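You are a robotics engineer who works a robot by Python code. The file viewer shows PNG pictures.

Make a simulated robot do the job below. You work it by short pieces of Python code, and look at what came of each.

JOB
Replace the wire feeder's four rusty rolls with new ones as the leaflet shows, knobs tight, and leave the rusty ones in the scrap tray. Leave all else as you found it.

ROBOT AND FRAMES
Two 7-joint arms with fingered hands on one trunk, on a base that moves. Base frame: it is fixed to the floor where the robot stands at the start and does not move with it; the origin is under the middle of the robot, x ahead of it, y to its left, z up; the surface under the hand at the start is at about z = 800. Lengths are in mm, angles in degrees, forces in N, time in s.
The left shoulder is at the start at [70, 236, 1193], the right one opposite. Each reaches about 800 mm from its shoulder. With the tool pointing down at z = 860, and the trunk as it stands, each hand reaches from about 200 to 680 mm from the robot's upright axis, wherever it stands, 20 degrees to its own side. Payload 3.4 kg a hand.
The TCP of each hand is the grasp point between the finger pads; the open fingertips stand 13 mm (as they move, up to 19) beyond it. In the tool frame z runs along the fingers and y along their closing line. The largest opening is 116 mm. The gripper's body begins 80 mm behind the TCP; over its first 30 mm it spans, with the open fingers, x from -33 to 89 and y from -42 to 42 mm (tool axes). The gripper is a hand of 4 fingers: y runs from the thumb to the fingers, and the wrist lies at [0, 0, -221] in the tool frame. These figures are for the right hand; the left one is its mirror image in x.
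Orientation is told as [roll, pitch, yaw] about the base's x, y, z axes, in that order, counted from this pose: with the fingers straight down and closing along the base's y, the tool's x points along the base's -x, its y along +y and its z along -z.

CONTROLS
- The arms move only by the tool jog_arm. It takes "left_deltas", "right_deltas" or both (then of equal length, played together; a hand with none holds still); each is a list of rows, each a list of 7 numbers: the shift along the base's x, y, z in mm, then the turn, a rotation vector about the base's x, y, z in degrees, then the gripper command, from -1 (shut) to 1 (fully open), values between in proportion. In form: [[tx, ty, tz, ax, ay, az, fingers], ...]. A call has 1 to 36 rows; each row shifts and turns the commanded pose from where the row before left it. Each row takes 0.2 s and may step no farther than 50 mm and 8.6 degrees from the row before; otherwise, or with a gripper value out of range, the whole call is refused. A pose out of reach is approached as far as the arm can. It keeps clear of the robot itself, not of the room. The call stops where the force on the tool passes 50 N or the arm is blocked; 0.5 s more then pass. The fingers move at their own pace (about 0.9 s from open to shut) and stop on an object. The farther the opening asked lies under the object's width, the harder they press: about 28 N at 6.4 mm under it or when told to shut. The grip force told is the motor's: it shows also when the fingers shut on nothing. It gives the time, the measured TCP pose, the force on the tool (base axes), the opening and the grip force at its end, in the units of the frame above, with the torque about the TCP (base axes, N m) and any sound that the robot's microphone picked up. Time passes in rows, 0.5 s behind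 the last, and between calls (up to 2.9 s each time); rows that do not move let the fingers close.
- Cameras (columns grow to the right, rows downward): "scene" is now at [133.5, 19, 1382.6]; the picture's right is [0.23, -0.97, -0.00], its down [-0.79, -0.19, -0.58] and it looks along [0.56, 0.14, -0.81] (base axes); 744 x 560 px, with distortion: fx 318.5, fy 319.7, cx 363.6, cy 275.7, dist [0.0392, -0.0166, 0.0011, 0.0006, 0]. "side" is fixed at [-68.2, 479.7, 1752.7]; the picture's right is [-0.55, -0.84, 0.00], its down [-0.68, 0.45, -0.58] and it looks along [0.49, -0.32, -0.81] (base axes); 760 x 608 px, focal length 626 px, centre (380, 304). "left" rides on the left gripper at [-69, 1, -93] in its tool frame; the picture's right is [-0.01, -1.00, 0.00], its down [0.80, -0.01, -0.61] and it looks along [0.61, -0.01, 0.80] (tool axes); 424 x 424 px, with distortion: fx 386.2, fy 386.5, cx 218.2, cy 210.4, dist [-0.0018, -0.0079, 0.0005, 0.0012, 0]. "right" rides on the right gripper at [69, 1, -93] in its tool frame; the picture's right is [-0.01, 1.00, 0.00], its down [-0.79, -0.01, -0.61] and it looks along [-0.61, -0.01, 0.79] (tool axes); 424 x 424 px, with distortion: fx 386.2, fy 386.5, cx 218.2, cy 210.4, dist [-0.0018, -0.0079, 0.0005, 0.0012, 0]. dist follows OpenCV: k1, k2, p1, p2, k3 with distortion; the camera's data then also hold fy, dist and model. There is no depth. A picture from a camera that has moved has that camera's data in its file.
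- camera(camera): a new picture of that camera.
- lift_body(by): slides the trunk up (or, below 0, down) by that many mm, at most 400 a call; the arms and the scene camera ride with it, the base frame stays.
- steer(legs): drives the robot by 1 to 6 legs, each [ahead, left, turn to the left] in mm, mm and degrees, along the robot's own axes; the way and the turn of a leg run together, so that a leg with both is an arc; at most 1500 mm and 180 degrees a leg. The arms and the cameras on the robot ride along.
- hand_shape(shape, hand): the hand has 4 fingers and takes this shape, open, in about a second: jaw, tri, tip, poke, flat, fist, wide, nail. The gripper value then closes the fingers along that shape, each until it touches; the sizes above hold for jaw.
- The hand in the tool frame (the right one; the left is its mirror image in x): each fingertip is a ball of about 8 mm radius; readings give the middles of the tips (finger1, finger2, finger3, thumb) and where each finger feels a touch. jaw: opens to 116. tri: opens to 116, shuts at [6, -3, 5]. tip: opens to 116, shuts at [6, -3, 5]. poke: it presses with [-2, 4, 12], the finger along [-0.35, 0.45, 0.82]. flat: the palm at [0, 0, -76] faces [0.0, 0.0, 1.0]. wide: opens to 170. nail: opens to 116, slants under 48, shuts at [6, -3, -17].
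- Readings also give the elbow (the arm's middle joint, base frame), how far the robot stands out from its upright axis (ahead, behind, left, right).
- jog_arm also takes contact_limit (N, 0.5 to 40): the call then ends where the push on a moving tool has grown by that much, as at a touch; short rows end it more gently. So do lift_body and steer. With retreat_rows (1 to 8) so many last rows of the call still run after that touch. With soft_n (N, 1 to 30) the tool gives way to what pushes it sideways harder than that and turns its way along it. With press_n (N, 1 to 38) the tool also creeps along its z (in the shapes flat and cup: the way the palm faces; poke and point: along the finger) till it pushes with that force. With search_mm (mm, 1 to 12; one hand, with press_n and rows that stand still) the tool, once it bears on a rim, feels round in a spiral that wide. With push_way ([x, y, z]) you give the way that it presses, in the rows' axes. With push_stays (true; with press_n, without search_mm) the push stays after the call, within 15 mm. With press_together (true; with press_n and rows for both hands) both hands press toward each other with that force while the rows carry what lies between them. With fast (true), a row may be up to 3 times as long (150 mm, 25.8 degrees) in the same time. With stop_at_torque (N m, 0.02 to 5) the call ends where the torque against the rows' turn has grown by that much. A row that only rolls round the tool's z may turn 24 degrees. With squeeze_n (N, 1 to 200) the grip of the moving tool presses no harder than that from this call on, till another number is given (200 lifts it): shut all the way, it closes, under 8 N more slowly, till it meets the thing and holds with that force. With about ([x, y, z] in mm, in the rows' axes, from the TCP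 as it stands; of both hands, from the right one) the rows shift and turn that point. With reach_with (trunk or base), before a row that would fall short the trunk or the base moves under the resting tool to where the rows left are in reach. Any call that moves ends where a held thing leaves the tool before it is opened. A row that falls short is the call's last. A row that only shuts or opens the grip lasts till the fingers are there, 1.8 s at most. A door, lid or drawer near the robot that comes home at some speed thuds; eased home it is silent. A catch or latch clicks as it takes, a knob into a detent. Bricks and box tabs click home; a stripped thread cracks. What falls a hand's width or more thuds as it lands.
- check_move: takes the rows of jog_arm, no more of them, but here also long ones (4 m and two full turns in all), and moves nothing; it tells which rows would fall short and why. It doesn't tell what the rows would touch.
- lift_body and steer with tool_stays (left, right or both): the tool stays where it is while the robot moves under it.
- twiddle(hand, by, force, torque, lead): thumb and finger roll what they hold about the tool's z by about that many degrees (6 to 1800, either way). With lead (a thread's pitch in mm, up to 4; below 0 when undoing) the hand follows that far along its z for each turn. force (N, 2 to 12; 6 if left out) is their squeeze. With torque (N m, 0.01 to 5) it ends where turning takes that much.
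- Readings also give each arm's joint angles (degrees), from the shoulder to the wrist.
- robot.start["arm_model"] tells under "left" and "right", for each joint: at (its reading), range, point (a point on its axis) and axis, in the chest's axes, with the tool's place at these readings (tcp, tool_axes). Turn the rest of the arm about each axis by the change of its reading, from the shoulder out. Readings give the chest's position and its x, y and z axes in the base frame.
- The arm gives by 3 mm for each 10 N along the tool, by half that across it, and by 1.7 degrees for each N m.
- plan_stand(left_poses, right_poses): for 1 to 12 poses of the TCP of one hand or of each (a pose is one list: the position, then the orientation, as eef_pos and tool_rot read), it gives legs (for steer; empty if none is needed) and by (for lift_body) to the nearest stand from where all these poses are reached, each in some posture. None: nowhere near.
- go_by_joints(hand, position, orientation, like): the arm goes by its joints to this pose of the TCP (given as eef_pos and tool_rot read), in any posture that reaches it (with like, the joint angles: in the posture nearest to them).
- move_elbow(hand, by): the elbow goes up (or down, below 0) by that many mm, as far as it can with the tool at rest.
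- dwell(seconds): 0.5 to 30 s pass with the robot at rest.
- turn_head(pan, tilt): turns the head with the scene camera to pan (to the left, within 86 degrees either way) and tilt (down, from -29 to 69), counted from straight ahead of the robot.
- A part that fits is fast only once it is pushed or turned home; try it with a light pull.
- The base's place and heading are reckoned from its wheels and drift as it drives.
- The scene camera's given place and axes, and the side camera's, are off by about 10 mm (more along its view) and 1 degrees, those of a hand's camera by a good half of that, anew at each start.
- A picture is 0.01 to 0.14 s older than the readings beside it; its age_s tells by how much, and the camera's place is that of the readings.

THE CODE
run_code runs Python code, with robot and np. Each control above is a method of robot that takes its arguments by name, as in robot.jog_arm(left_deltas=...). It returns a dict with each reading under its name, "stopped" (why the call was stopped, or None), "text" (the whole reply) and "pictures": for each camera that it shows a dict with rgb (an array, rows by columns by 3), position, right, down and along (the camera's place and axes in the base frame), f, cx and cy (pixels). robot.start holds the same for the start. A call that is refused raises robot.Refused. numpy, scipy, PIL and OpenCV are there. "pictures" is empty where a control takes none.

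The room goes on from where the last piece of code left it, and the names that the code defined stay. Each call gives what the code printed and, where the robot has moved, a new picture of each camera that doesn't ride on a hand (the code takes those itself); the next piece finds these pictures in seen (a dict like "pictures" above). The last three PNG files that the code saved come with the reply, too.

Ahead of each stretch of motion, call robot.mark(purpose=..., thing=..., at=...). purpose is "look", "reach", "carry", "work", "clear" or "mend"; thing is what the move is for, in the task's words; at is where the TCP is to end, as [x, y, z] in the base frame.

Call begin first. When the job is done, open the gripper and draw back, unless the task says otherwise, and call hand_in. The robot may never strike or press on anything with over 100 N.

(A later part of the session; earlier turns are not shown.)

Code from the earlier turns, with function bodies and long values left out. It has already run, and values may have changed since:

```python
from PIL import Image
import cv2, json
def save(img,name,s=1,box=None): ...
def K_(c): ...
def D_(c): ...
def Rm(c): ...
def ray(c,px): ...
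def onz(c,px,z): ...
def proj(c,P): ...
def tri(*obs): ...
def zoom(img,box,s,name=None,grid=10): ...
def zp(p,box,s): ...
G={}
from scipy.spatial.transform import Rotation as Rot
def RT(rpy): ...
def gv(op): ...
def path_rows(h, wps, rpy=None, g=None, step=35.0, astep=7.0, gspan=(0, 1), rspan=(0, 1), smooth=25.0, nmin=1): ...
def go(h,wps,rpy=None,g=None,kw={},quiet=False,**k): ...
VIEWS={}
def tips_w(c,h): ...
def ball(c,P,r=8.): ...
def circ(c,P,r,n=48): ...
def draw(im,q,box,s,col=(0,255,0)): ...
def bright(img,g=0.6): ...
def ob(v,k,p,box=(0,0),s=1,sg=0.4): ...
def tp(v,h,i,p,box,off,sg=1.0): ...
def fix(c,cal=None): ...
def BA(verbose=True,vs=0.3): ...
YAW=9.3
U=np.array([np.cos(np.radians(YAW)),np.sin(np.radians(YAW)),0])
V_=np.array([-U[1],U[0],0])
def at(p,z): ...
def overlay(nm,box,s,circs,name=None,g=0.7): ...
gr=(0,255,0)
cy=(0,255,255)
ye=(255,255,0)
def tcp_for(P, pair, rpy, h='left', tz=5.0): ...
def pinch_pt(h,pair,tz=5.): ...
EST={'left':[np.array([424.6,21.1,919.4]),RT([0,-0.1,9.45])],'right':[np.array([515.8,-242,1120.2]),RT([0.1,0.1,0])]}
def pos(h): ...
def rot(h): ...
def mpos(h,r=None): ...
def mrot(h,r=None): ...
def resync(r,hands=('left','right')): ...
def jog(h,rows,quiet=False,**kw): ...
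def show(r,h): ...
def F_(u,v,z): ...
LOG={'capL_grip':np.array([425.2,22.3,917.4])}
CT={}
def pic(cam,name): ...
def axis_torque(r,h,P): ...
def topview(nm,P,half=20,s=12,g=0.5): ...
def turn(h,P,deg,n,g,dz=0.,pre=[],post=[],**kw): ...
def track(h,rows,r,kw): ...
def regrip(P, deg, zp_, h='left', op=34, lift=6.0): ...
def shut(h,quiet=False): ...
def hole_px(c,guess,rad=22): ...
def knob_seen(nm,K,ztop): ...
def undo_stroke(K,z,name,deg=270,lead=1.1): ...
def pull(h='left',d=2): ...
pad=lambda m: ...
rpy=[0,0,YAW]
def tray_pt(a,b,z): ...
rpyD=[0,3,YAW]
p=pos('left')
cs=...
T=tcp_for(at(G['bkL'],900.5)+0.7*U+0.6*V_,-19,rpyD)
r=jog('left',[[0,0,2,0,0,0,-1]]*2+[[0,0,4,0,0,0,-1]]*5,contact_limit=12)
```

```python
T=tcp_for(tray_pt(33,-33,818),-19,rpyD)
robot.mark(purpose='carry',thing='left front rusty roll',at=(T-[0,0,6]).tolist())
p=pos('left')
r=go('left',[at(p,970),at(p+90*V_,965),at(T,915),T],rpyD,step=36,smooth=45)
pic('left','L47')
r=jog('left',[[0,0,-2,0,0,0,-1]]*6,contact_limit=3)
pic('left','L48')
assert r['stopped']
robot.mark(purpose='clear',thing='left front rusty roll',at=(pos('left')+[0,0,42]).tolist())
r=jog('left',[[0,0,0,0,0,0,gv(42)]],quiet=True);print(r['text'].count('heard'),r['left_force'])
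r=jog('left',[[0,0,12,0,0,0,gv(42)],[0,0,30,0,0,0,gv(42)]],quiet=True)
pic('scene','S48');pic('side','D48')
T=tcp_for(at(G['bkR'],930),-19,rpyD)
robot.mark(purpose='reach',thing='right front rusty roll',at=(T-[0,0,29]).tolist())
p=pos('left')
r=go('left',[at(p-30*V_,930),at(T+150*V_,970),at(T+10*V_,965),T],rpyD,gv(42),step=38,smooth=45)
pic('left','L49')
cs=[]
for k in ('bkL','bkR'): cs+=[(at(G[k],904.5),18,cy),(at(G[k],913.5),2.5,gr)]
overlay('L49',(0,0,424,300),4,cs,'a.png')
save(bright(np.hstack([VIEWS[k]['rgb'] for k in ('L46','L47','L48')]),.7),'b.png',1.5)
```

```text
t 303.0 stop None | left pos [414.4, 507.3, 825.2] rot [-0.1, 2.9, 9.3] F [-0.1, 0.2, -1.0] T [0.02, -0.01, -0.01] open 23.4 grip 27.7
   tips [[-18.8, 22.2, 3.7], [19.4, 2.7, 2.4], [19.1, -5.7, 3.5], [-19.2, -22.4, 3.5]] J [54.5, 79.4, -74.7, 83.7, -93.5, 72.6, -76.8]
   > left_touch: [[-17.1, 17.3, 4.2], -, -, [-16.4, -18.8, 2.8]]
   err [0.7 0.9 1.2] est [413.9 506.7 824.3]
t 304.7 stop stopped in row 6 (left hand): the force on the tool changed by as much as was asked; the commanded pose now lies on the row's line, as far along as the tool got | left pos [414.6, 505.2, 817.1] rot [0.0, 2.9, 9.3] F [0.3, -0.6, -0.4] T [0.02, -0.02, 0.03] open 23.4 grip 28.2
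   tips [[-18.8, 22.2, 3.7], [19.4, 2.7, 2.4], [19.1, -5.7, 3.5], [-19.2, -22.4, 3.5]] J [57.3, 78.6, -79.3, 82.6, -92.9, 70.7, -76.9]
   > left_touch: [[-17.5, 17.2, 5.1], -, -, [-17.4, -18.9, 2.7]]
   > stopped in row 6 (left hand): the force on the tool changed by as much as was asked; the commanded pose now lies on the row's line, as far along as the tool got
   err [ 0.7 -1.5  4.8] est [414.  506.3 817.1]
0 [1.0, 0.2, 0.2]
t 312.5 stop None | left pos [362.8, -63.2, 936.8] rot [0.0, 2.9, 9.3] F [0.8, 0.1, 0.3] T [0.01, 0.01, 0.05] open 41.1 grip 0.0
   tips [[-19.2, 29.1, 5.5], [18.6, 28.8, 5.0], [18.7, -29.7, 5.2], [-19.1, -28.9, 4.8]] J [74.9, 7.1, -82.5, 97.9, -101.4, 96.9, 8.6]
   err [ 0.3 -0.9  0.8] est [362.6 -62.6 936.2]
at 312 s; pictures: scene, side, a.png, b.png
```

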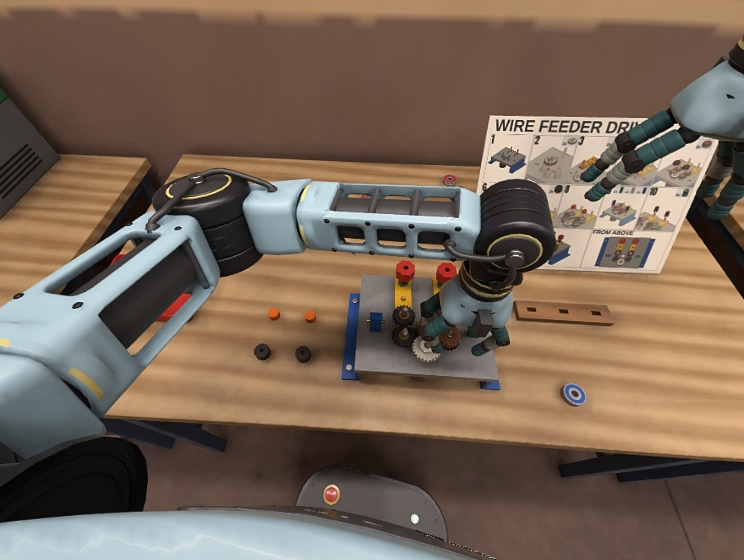

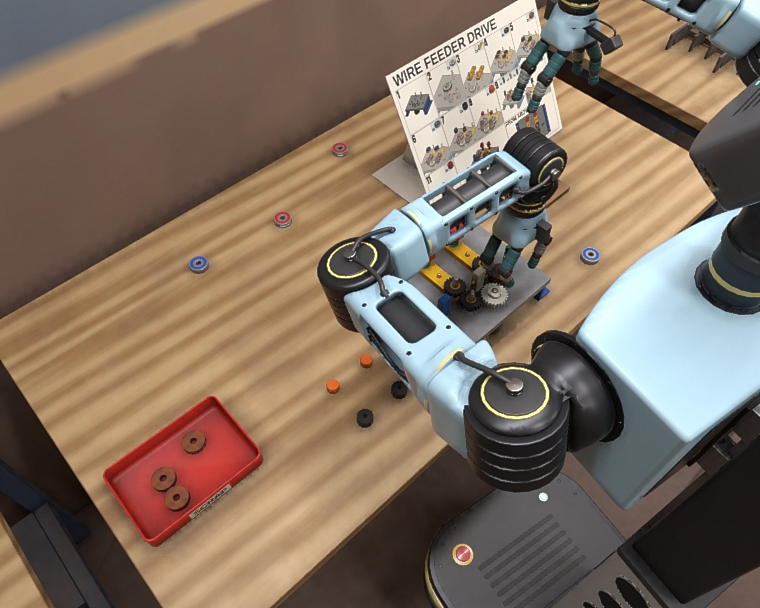

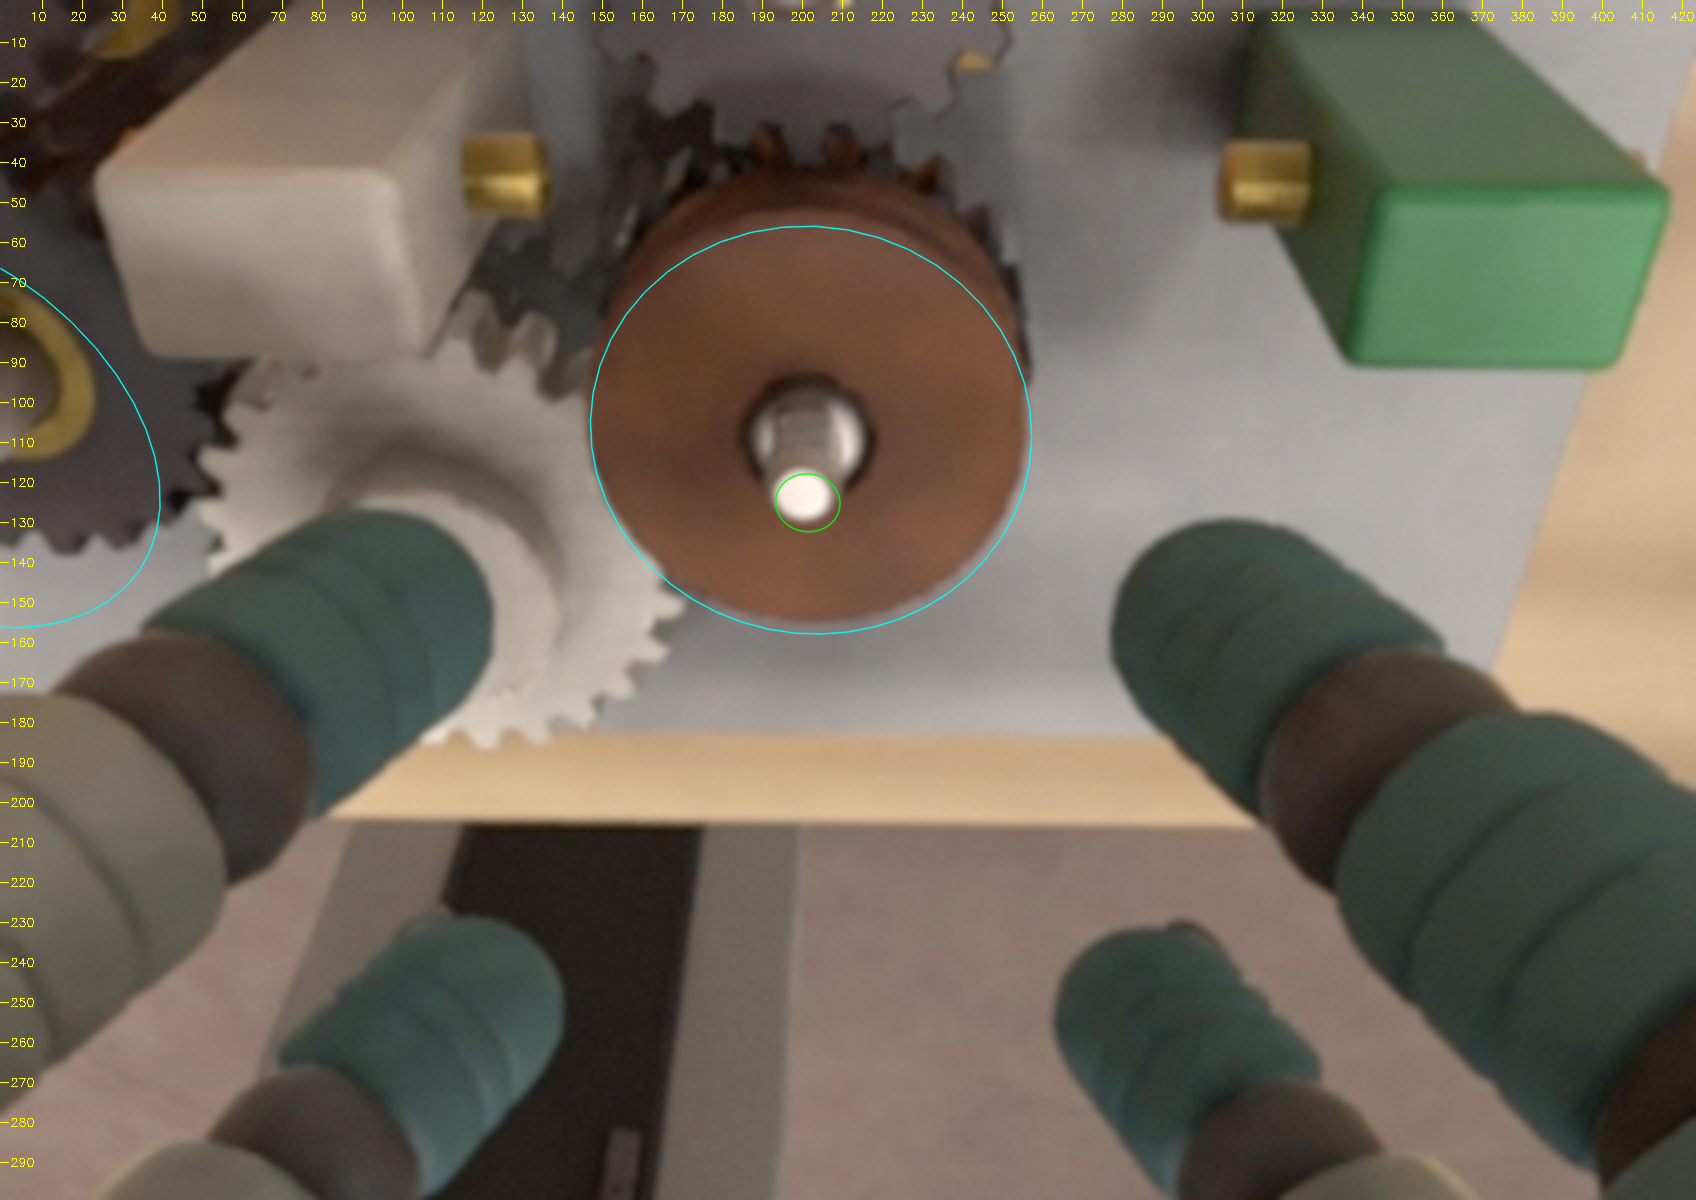

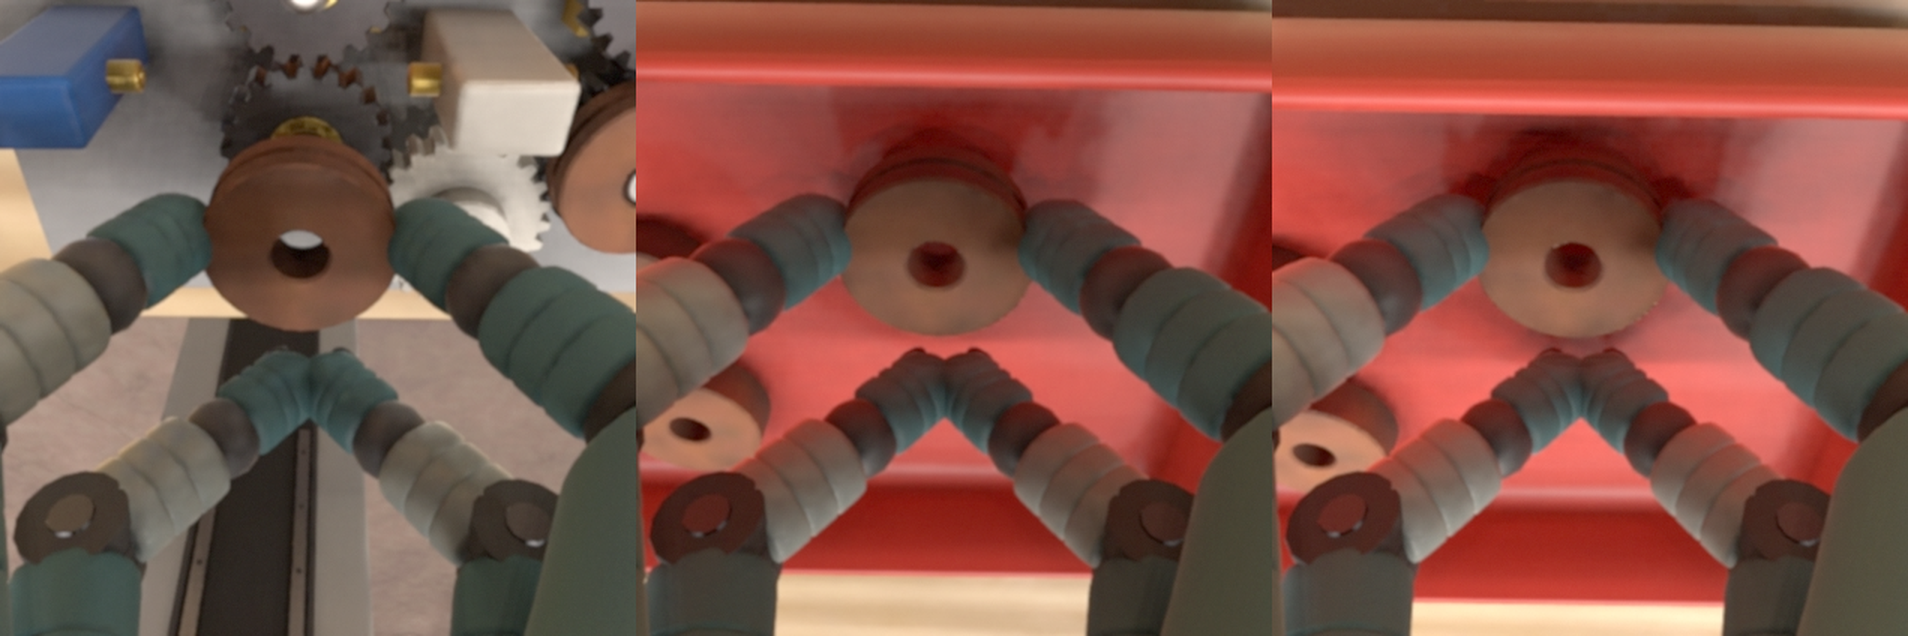

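```python
from scipy.optimize import minimize
from scipy.ndimage import map_coordinates
def toolcam(h):
    c={'position':CT[h][0],'right':CT[h][1][0],'down':CT[h][1][1],'along':CT[h][1][2],'cam':h}
    for k in ('f','fy','cx','cy','dist'): c[k]=VIEWS['L0' if h=='left' else 'R0'][k]
    return fix(c)
def ring3(p,r,t,dz=0):
    Rr=Rot.from_rotvec([p[3],p[4],0],degrees=True).as_matrix()
    return p[:3]+np.c_[r*np.cos(t),r*np.sin(t),dz+0*t]@Rr.T
def fit_held(nm,p0,radii=((18,1),(5.5,1)),h='left',sig=(2.0,1.0),draw_=True):
    c=toolcam(h);img=VIEWS[nm]['rgb'].astype(np.float32);p=np.array(p0,float)
    t=np.linspace(0,2*np.pi,72,endpoint=False)
    for sg in sig:
        B=np.log(cv2.GaussianBlur(img,(0,0),sg)+8)
        def sc(p):
            s=0
            for r_,w in radii:
                a=proj(c,ring3(p,r_+.3,t));b=proj(c,ring3(p,r_-.3,t))
                d=sum((map_coordinates(B[...,k],a.T[::-1],order=1)-map_coordinates(B[...,k],b.T[::-1],order=1))**2 for k in range(3))
                s+=w*np.mean(np.sqrt(np.sqrt(d+1e-5)))
            return -s
        best=None
        for d in ([0,0,0,0,0],[1.5,0,0,0,0],[-1.5,0,0,0,0],[0,0,0,0,6],[0,0,0,0,-6]):
            q=p+d
            s=minimize(sc,q,method='Nelder-Mead',options=dict(initial_simplex=np.vstack([q,q+np.diag([1,1,1,3,3])]),xatol=.02,fatol=1e-5,maxiter=600))
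            if best is None or s.fun<best.fun: best=s
        p=best.x
    q0=proj(c,p[:3])[0].astype(int);box=(q0[0]-75,q0[1]-85,q0[0]+75,q0[1]+65)
    im=zoom(bright(VIEWS[nm]['rgb'],.7),box,3,grid=0)
    for r_,w in radii: draw(im,proj(c,ring3(p,r_,np.linspace(0,2*np.pi,60))),box,3)
    draw(im,proj(c,ring3(p,18,np.linspace(0,2*np.pi,60),11.5)),box,3,ye)
    return p,im
ims=[]
for nm,p0 in [('L33',[19,0,-1,0,0]),('L34',[19,0,-1,0,0]),('L35',[19,0,-1,0,0]),('L36',[19,0,-1,0,0]),('L39',[19,0,-1,0,0]),('L40',[19,0,-1,0,0]),('L41',[19,0,-1,0,0]),('L42',[19,0,-1,0,0]),('L45',[-19,0,0,0,-3]),('L46',[-19,0,-1,0,-3]),('L47',[-18,0,-1,0,-8]),('L48',[-18,0,-1,0,-8])]:
    p,im=fit_held(nm,p0);print(nm,p);ims.append(im)
Image.fromarray(np.vstack([np.hstack(ims[i:i+4]) for i in (0,4,8)])).save('a.png')
```

```text
L33 [19.1 -0.7  0.2  0.8  2. ]
L34 [20.5 -0.9  1.3  0.   0.7]
L35 [18.7 -1.1  0.   0.7  2.3]
L36 [19.2 -1.1  0.2  0.6  4.1]
L39 [16.2  0.1 -1.7  0.4  0.8]
L40 [19.4  0.4  1.2  0.5  1.1]
L41 [16.6  0.3 -1.   0.6  0.9]
L42 [17.3  0.3 -0.3  0.1  2.1]
L45 [-18.4   0.    1.9   0.1  -1.5]
L46 [-15.6   0.3   2.6   0.7   0.5]
L47 [-13.6   0.2   2.    1.2  -3.6]
L48 [-13.2  -0.    2.2   0.7  -3. ]
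at 312 s; pictures: a.png
```

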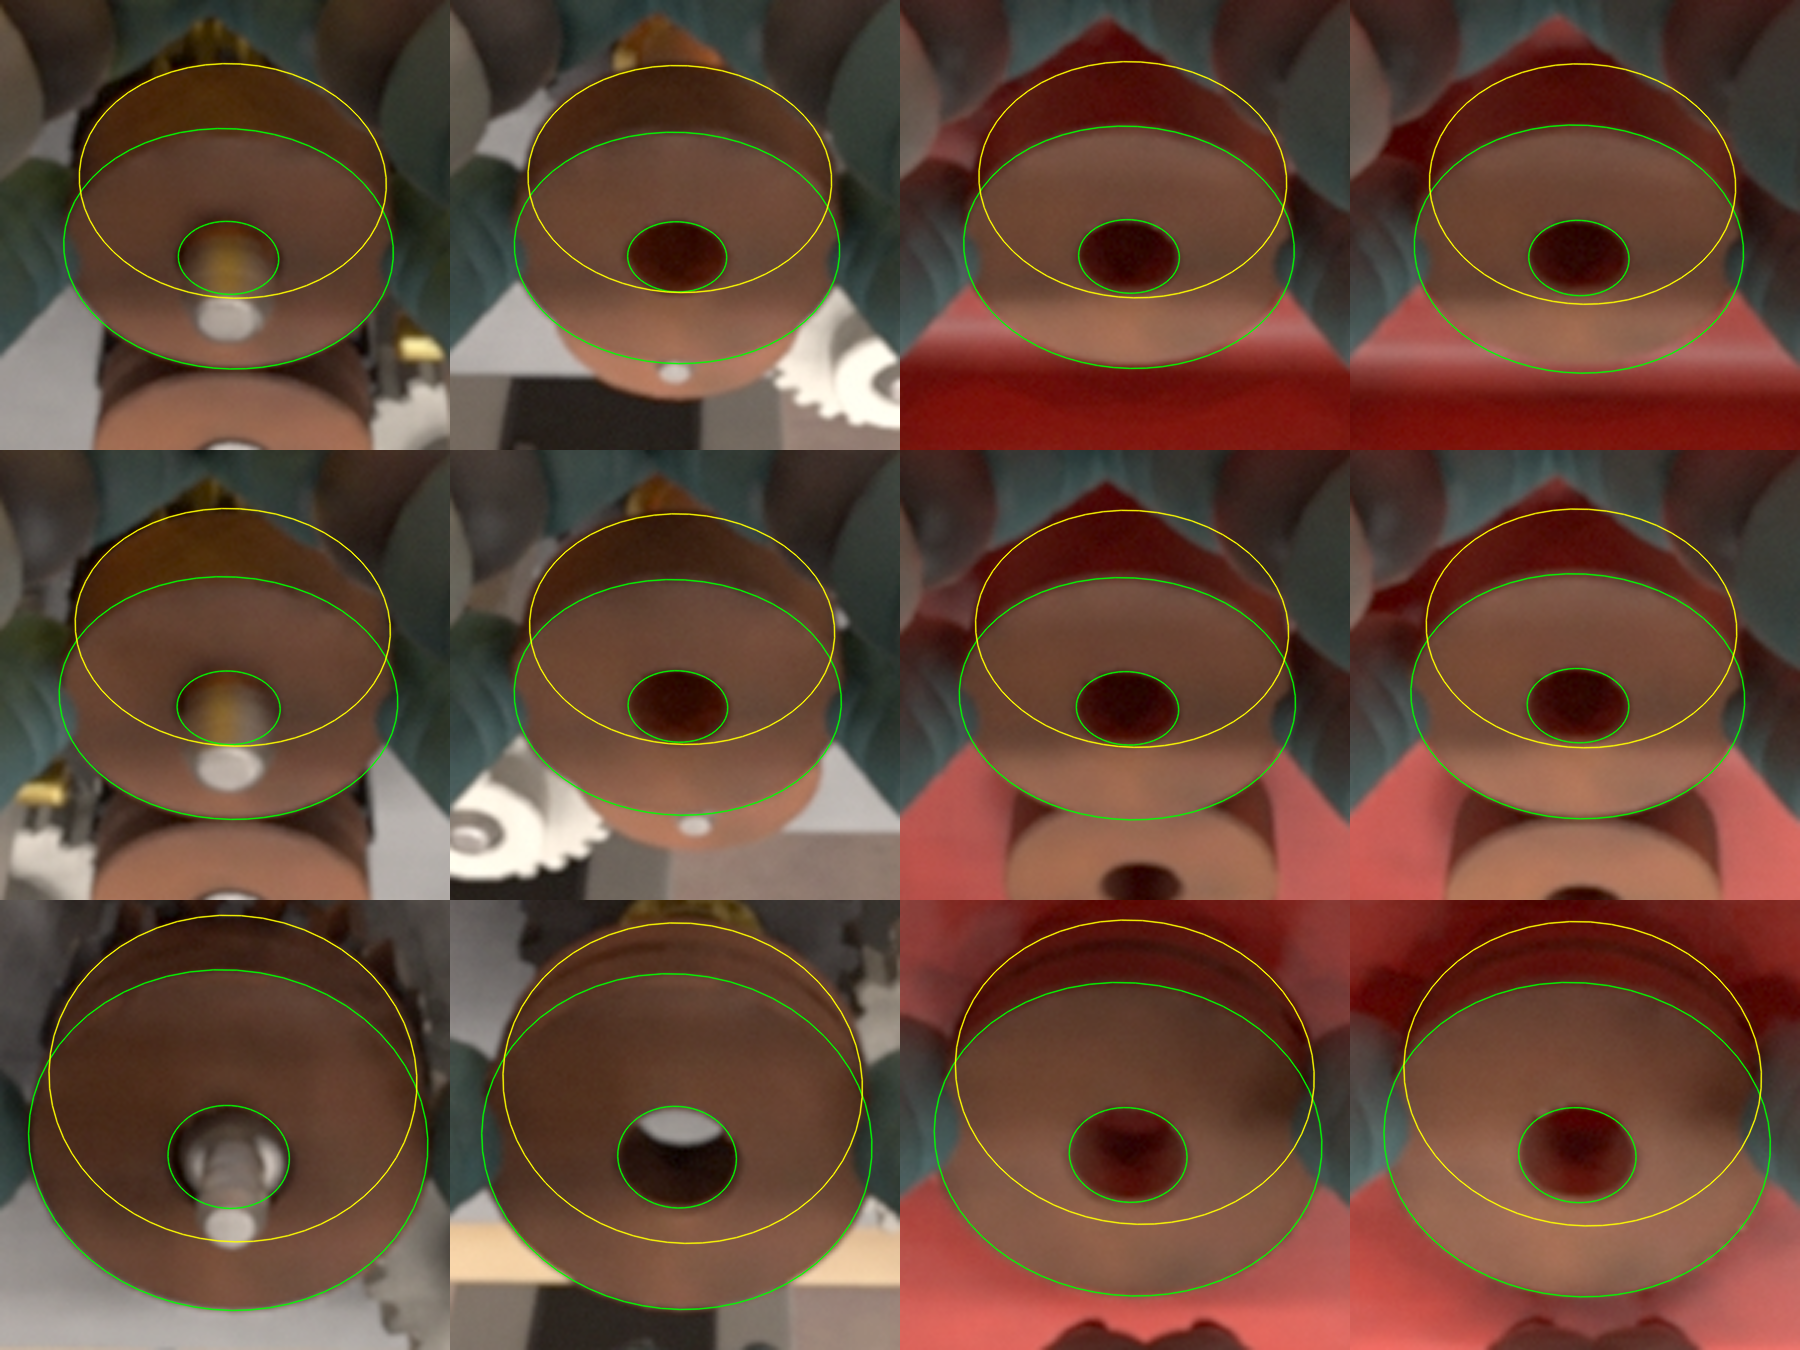

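```python
T=tcp_for(at(G['bkR'],900.8)+0.2*U+0.2*V_,-19,rpyD)
r=go('left',[T],rpyD,step=8,kw=dict(contact_limit=4))
print(pinch_pt('left',-19));pic('left','L50')
assert pinch_pt('left',-19)[2]<902.5
r=shut('left')
LOG['dR_grip']=pos('left');pic('left','L51')
robot.mark(purpose='work',thing='right front rusty roll',at=(pos('left')+[0,0,24]).tolist())
r=jog('left',[[0,0,2,0,0,0,-1]]*2+[[0,0,4,0,0,0,-1]]*5,contact_limit=12)
pic('left','L52')
save(bright(np.hstack([VIEWS[k]['rgb'] for k in ('L50','L51','L52')]),.7),'a.png',1.5)
for nm in ('L50','L51','L52'): print(nm,fit_held(nm,[-19,0,1,0,-3],radii=((17.7,1),(5.5,1)))[0])
```

```text
t 314.2 stop None | left pos [362.7, -61.8, 906.8] rot [0.0, 2.9, 9.3] F [0.4, 0.4, 0.4] T [0.0, 0.0, 0.0] open 41.1 grip 0.2
   tips [[-19.2, 29.1, 5.5], [18.6, 28.8, 5.0], [18.7, -29.7, 5.2], [-19.1, -28.9, 4.8]] J [72.6, 7.5, -85.3, 97.0, -104.1, 93.9, 7.7]
   err [0.1 0.3 0. ] est [362.7 -62.  906.8]
[381.1 -59.  900.8]
t 316.4 stop None | left pos [362.0, -61.4, 906.9] rot [0.0, 2.9, 9.3] F [-2.0, -1.2, -0.3] T [-0.01, 0.02, 0.01] open 21.8 grip 22.2
   tips [[-19.4, 21.4, 3.6], [19.1, 5.0, 2.8], [18.3, -3.3, 3.1], [-18.5, -23.4, 3.3]] J [72.6, 7.5, -85.4, 97.0, -104.0, 93.8, 7.7]
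   > left_mean force: [-0.44, -0.25, -0.06]
   > left_touch: [[-20.5, 18.1, 4.5], -, -, [-19.9, -17.7, 3.3]]
   > right_mean force: [0.07, -0.27, 0.05]
t 318.4 stop None | left pos [362.9, -61.2, 930.9] rot [0.1, 3.1, 9.4] F [0.4, 0.3, -0.7] T [-0.03, 0.01, 0.0] open 21.5 grip 28.3
   tips [[-19.4, 21.4, 3.6], [19.1, 5.0, 2.8], [18.4, -5.1, 2.9], [-18.5, -22.8, 4.6]] J [74.6, 7.4, -83.1, 97.8, -101.6, 96.3, 8.2]
   > left_touch: [[-19.3, 18.3, 3.9], -, -, [-19.6, -18.4, 4.1]]
   err [0.5 0.6 0.1] est [362.6 -61.7 930.8]
L50 [-20.7  -0.3   0.    0.9  -3.4]
L51 [-21.    0.4   1.1   1.8  -1.2]
L52 [-22.3  -0.2   0.2   0.9  -2.8]
at 318 s; pictures: scene, side, a.png
```

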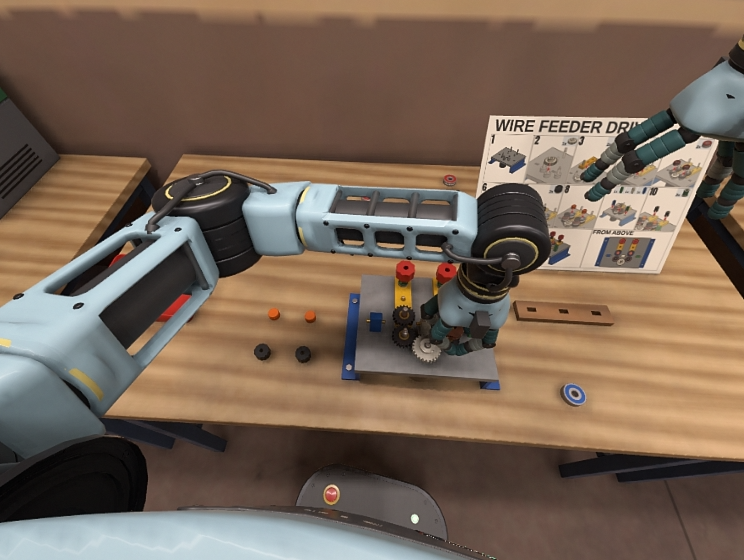

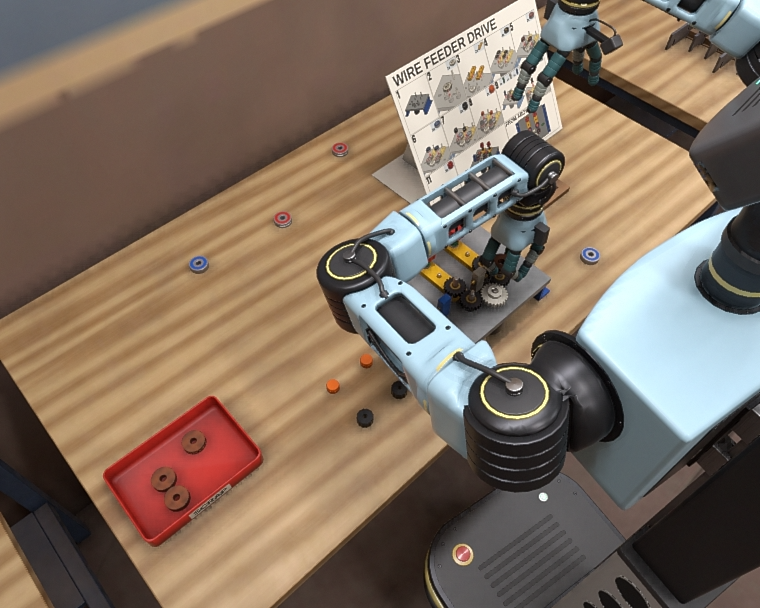

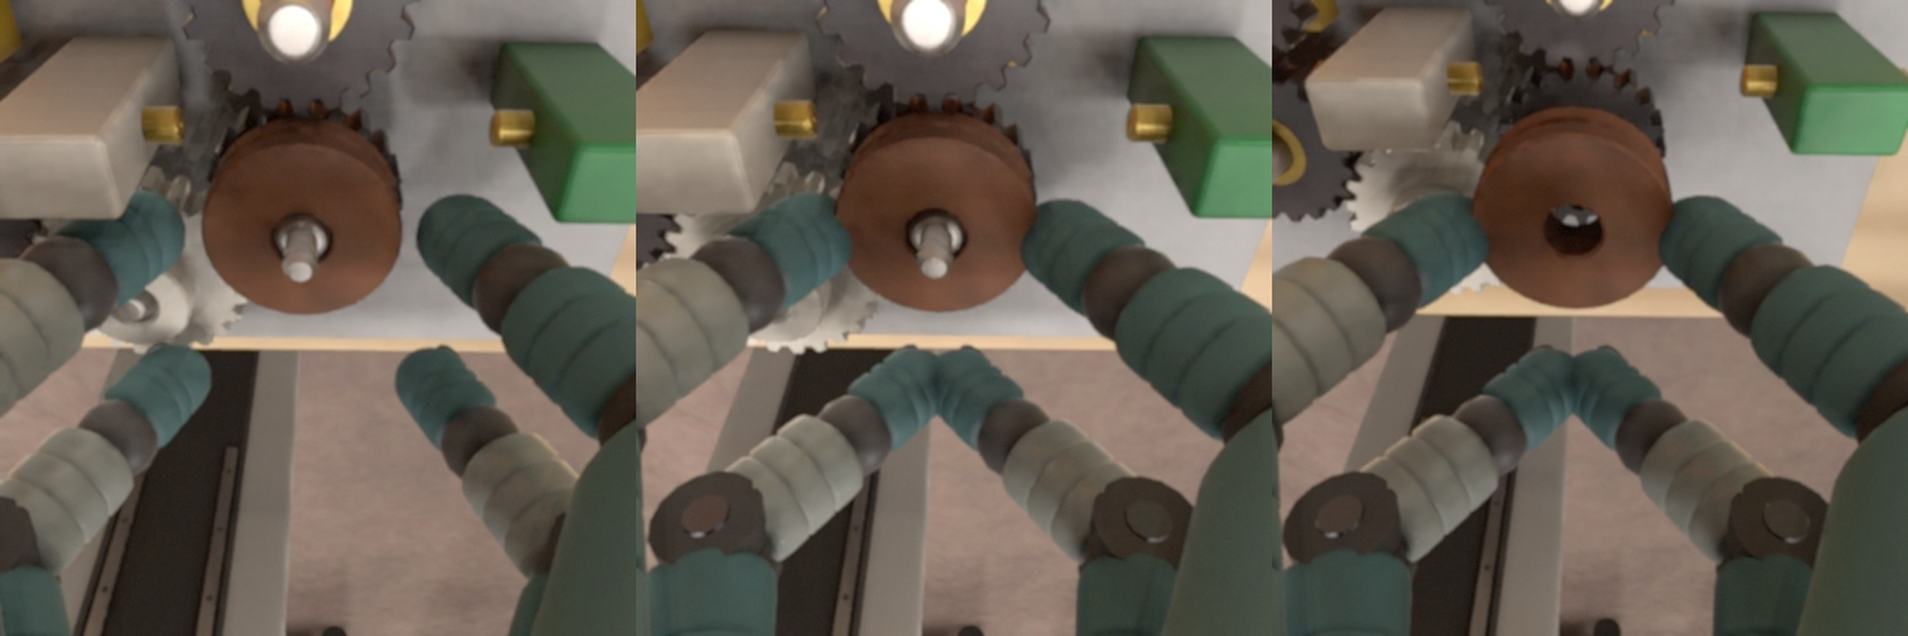

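```python
T=tcp_for(tray_pt(-10,-33,817),-19,rpyD)
robot.mark(purpose='carry',thing='right front rusty roll',at=(T-[0,0,6]).tolist())
p=pos('left')
r=go('left',[at(p,970),at(p+150*V_,965),at(T,915),T],rpyD,step=36,smooth=45)
pic('left','L53')
r=jog('left',[[0,0,-2,0,0,0,-1]]*6,contact_limit=3)
pic('left','L54')
ims=[]
for nm in ('L52','L53','L54'):
    p,im=fit_held(nm,[-22,0,1,0,-3],radii=((17.7,1),(5.5,1)));print(nm,p);ims.append(im)
Image.fromarray(np.hstack(ims)).save('a.png')
pic('scene','S54');pic('side','D54')
zoom(VIEWS['S54']['rgb'],(365,285,495,370),10,'b.png');
```

```text
t 324.1 stop None | left pos [370.1, 499.5, 823.5] rot [0.0, 3.1, 9.5] F [0.0, 0.3, 1.1] T [0.01, -0.01, 0.01] open 20.8 grip 27.8
   tips [[-19.3, 20.0, 4.3], [19.1, 5.0, 2.8], [18.4, -5.1, 2.9], [-17.5, -21.4, 3.2]] J [54.5, 87.6, -80.3, 94.4, -92.8, 67.3, -73.5]
   > left_touch: [[-20.2, 14.4, 4.0], -, -, [-18.3, -16.1, 3.2]]
   err [-1.1  0.   0.5] est [371.  499.5 823.1]
t 325.4 stop stopped in row 4 (left hand): the force on the tool changed by as much as was asked; the commanded pose now lies on the row's line, as far along as the tool got | left pos [369.9, 499.2, 820.1] rot [0.0, 3.1, 9.4] F [-0.7, -0.9, -0.3] T [0.0, -0.04, -0.01] open 10.9 grip 27.6
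   tips [[-18.9, 0.8, -3.1], [18.4, 5.4, 4.4], [18.9, -4.9, 3.8], [-19.5, -8.8, 0.3]] J [54.1, 87.2, -80.4, 94.1, -92.9, 66.8, -73.5]
   > stopped in row 4 (left hand): the force on the tool changed by as much as was asked; the commanded pose now lies on the row's line, as far along as the tool got
   err [-1.1 -0.3  9. ] est [370.7 499.4 820.1]
L52 [-22.3  -0.2   0.2   0.9  -2.8]
L53 [-27.3  -0.3  -2.4   1.4 -17.8]
L54 [-29.1   2.3 -16.9  18.9  36.5]
at 326 s; pictures: scene, side, a.png, b.png
```

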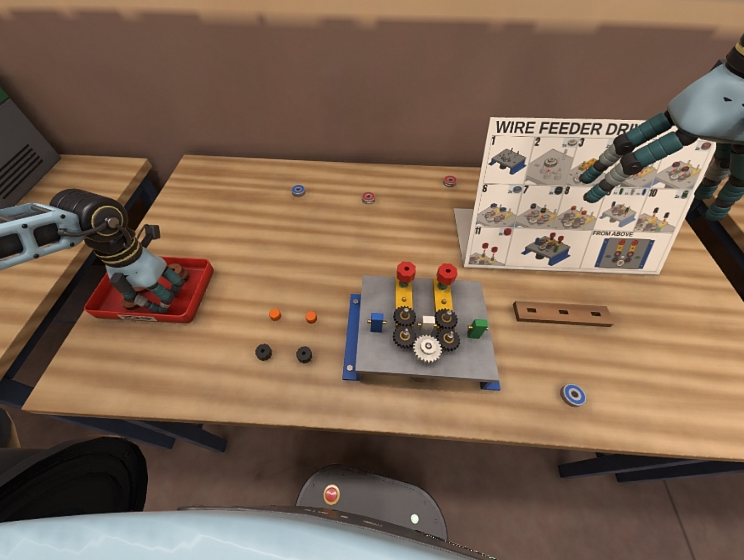

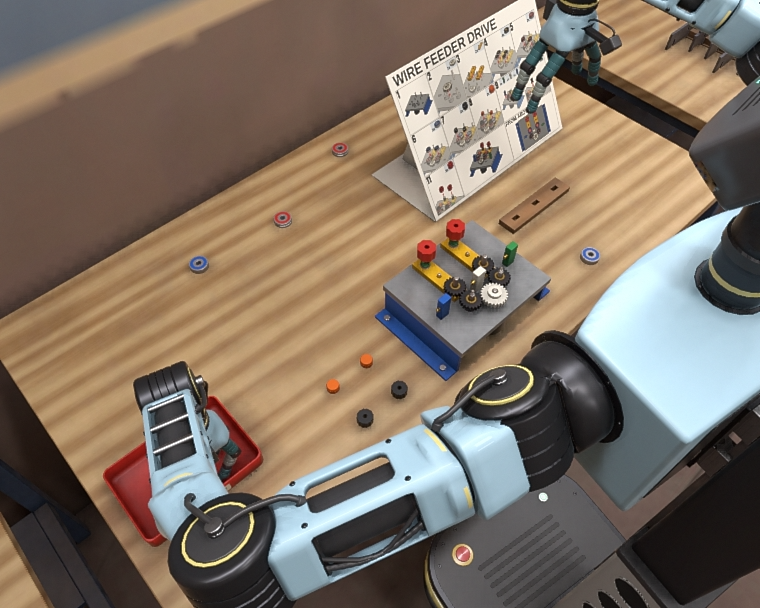

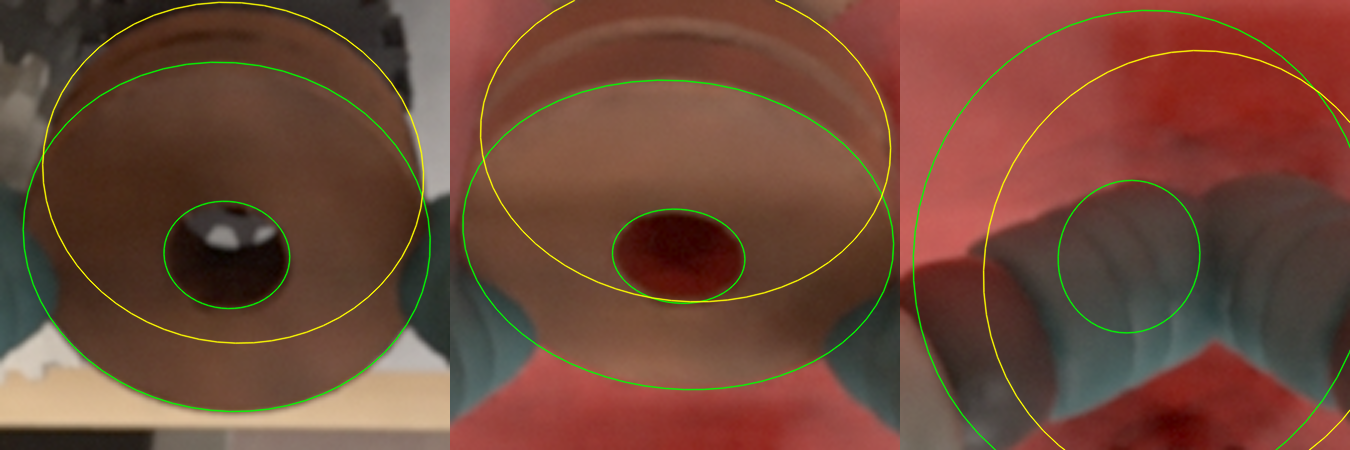

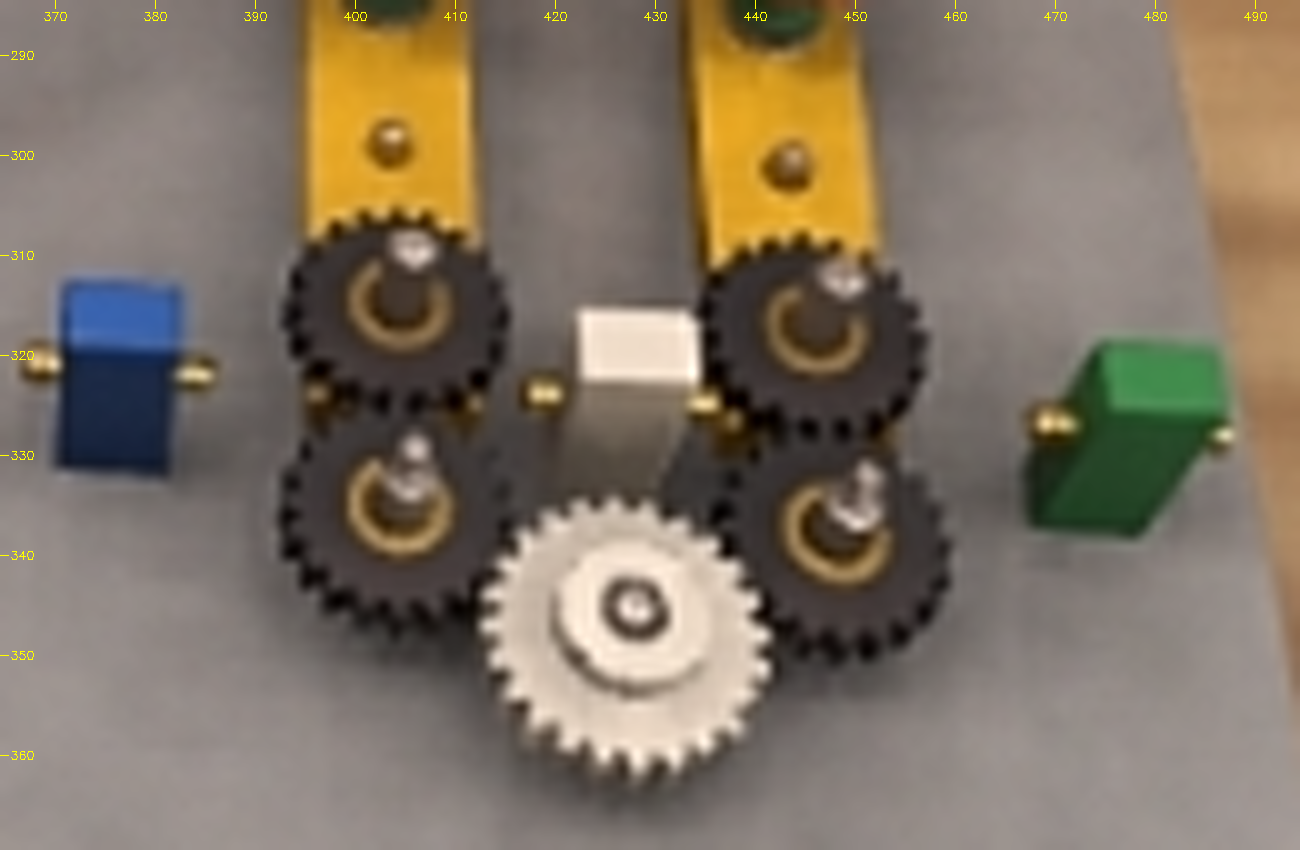

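```python
save(bright(VIEWS['L54']['rgb'],.7),'b.png',1.5)
robot.mark(purpose='clear',thing='right front rusty roll',at=(pos('left')+[0,0,75]).tolist())
r=jog('left',[[0,0,6,0,0,0,-1],[0,0,16,0,0,0,gv(10)],[0,0,28,0,0,0,gv(30)],[0,0,25,0,0,0,gv(50)]])
pic('left','L55');save(bright(VIEWS['L55']['rgb'],.7),'a.png',2)
# finger outline for the clearance model
c=toolcam('left')
def onx(c,px,x):
    o,d=ray(c,px);return o+d*(x-o[0])/d[0]
for nm,s,x,pp in [('L1',3,-19,[(300,470),(160,555),(20,680)]),('L1',3,19,[(357,765),(250,875),(165,970),(30,1080)]),('L4',3,-19,[(440,470),(305,555),(180,660)]),('L4',3,19,[(510,770),(385,875),(290,975),(100,1030)])]:
    print(nm,VIEWS[nm]['left_tips'][0 if x<0 else 1],[onx(c,zp(p,(0,0),s),x).round(1).tolist() for p in pp])
```

```text
t 327.3 stop None | left pos [370.6, 499.7, 893.6] rot [0.1, 3.0, 9.4] F [-0.1, -0.2, -0.6] T [0.0, 0.0, -0.02] open 49.1 grip 0.0
   tips [[-19.5, 32.8, 5.5], [19.3, 32.8, 5.0], [19.2, -33.2, 5.4], [-18.8, -33.5, 5.5]] J [58.6, 93.1, -73.9, 100.5, -90.3, 77.5, -73.2]
   err [-0.1  0.3 -1.5] est [370.7 499.5 894.7]
L1 [-18.4  27.5   5.1] [[-19.0, 27.6, 3.7], [-19.0, 35.8, -10.2], [-19.0, 40.4, -26.0]]
L1 [18.8 26.6  4.9] [[19.0, 28.0, 4.0], [19.0, 35.6, -11.8], [19.0, 40.5, -23.2], [19.0, 48.4, -34.5]]
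L4 [-18.5  13.8   4.3] [[-19.0, 14.9, 4.0], [-19.0, 23.9, -10.0], [-19.0, 29.8, -23.6]]
L4 [18.9  9.5  2.8] [[19.0, 10.8, 3.4], [19.0, 22.0, -11.7], [19.0, 28.7, -23.6], [19.0, 44.2, -29.6]]
at 327 s; pictures: scene, side, b.png, a.png
```

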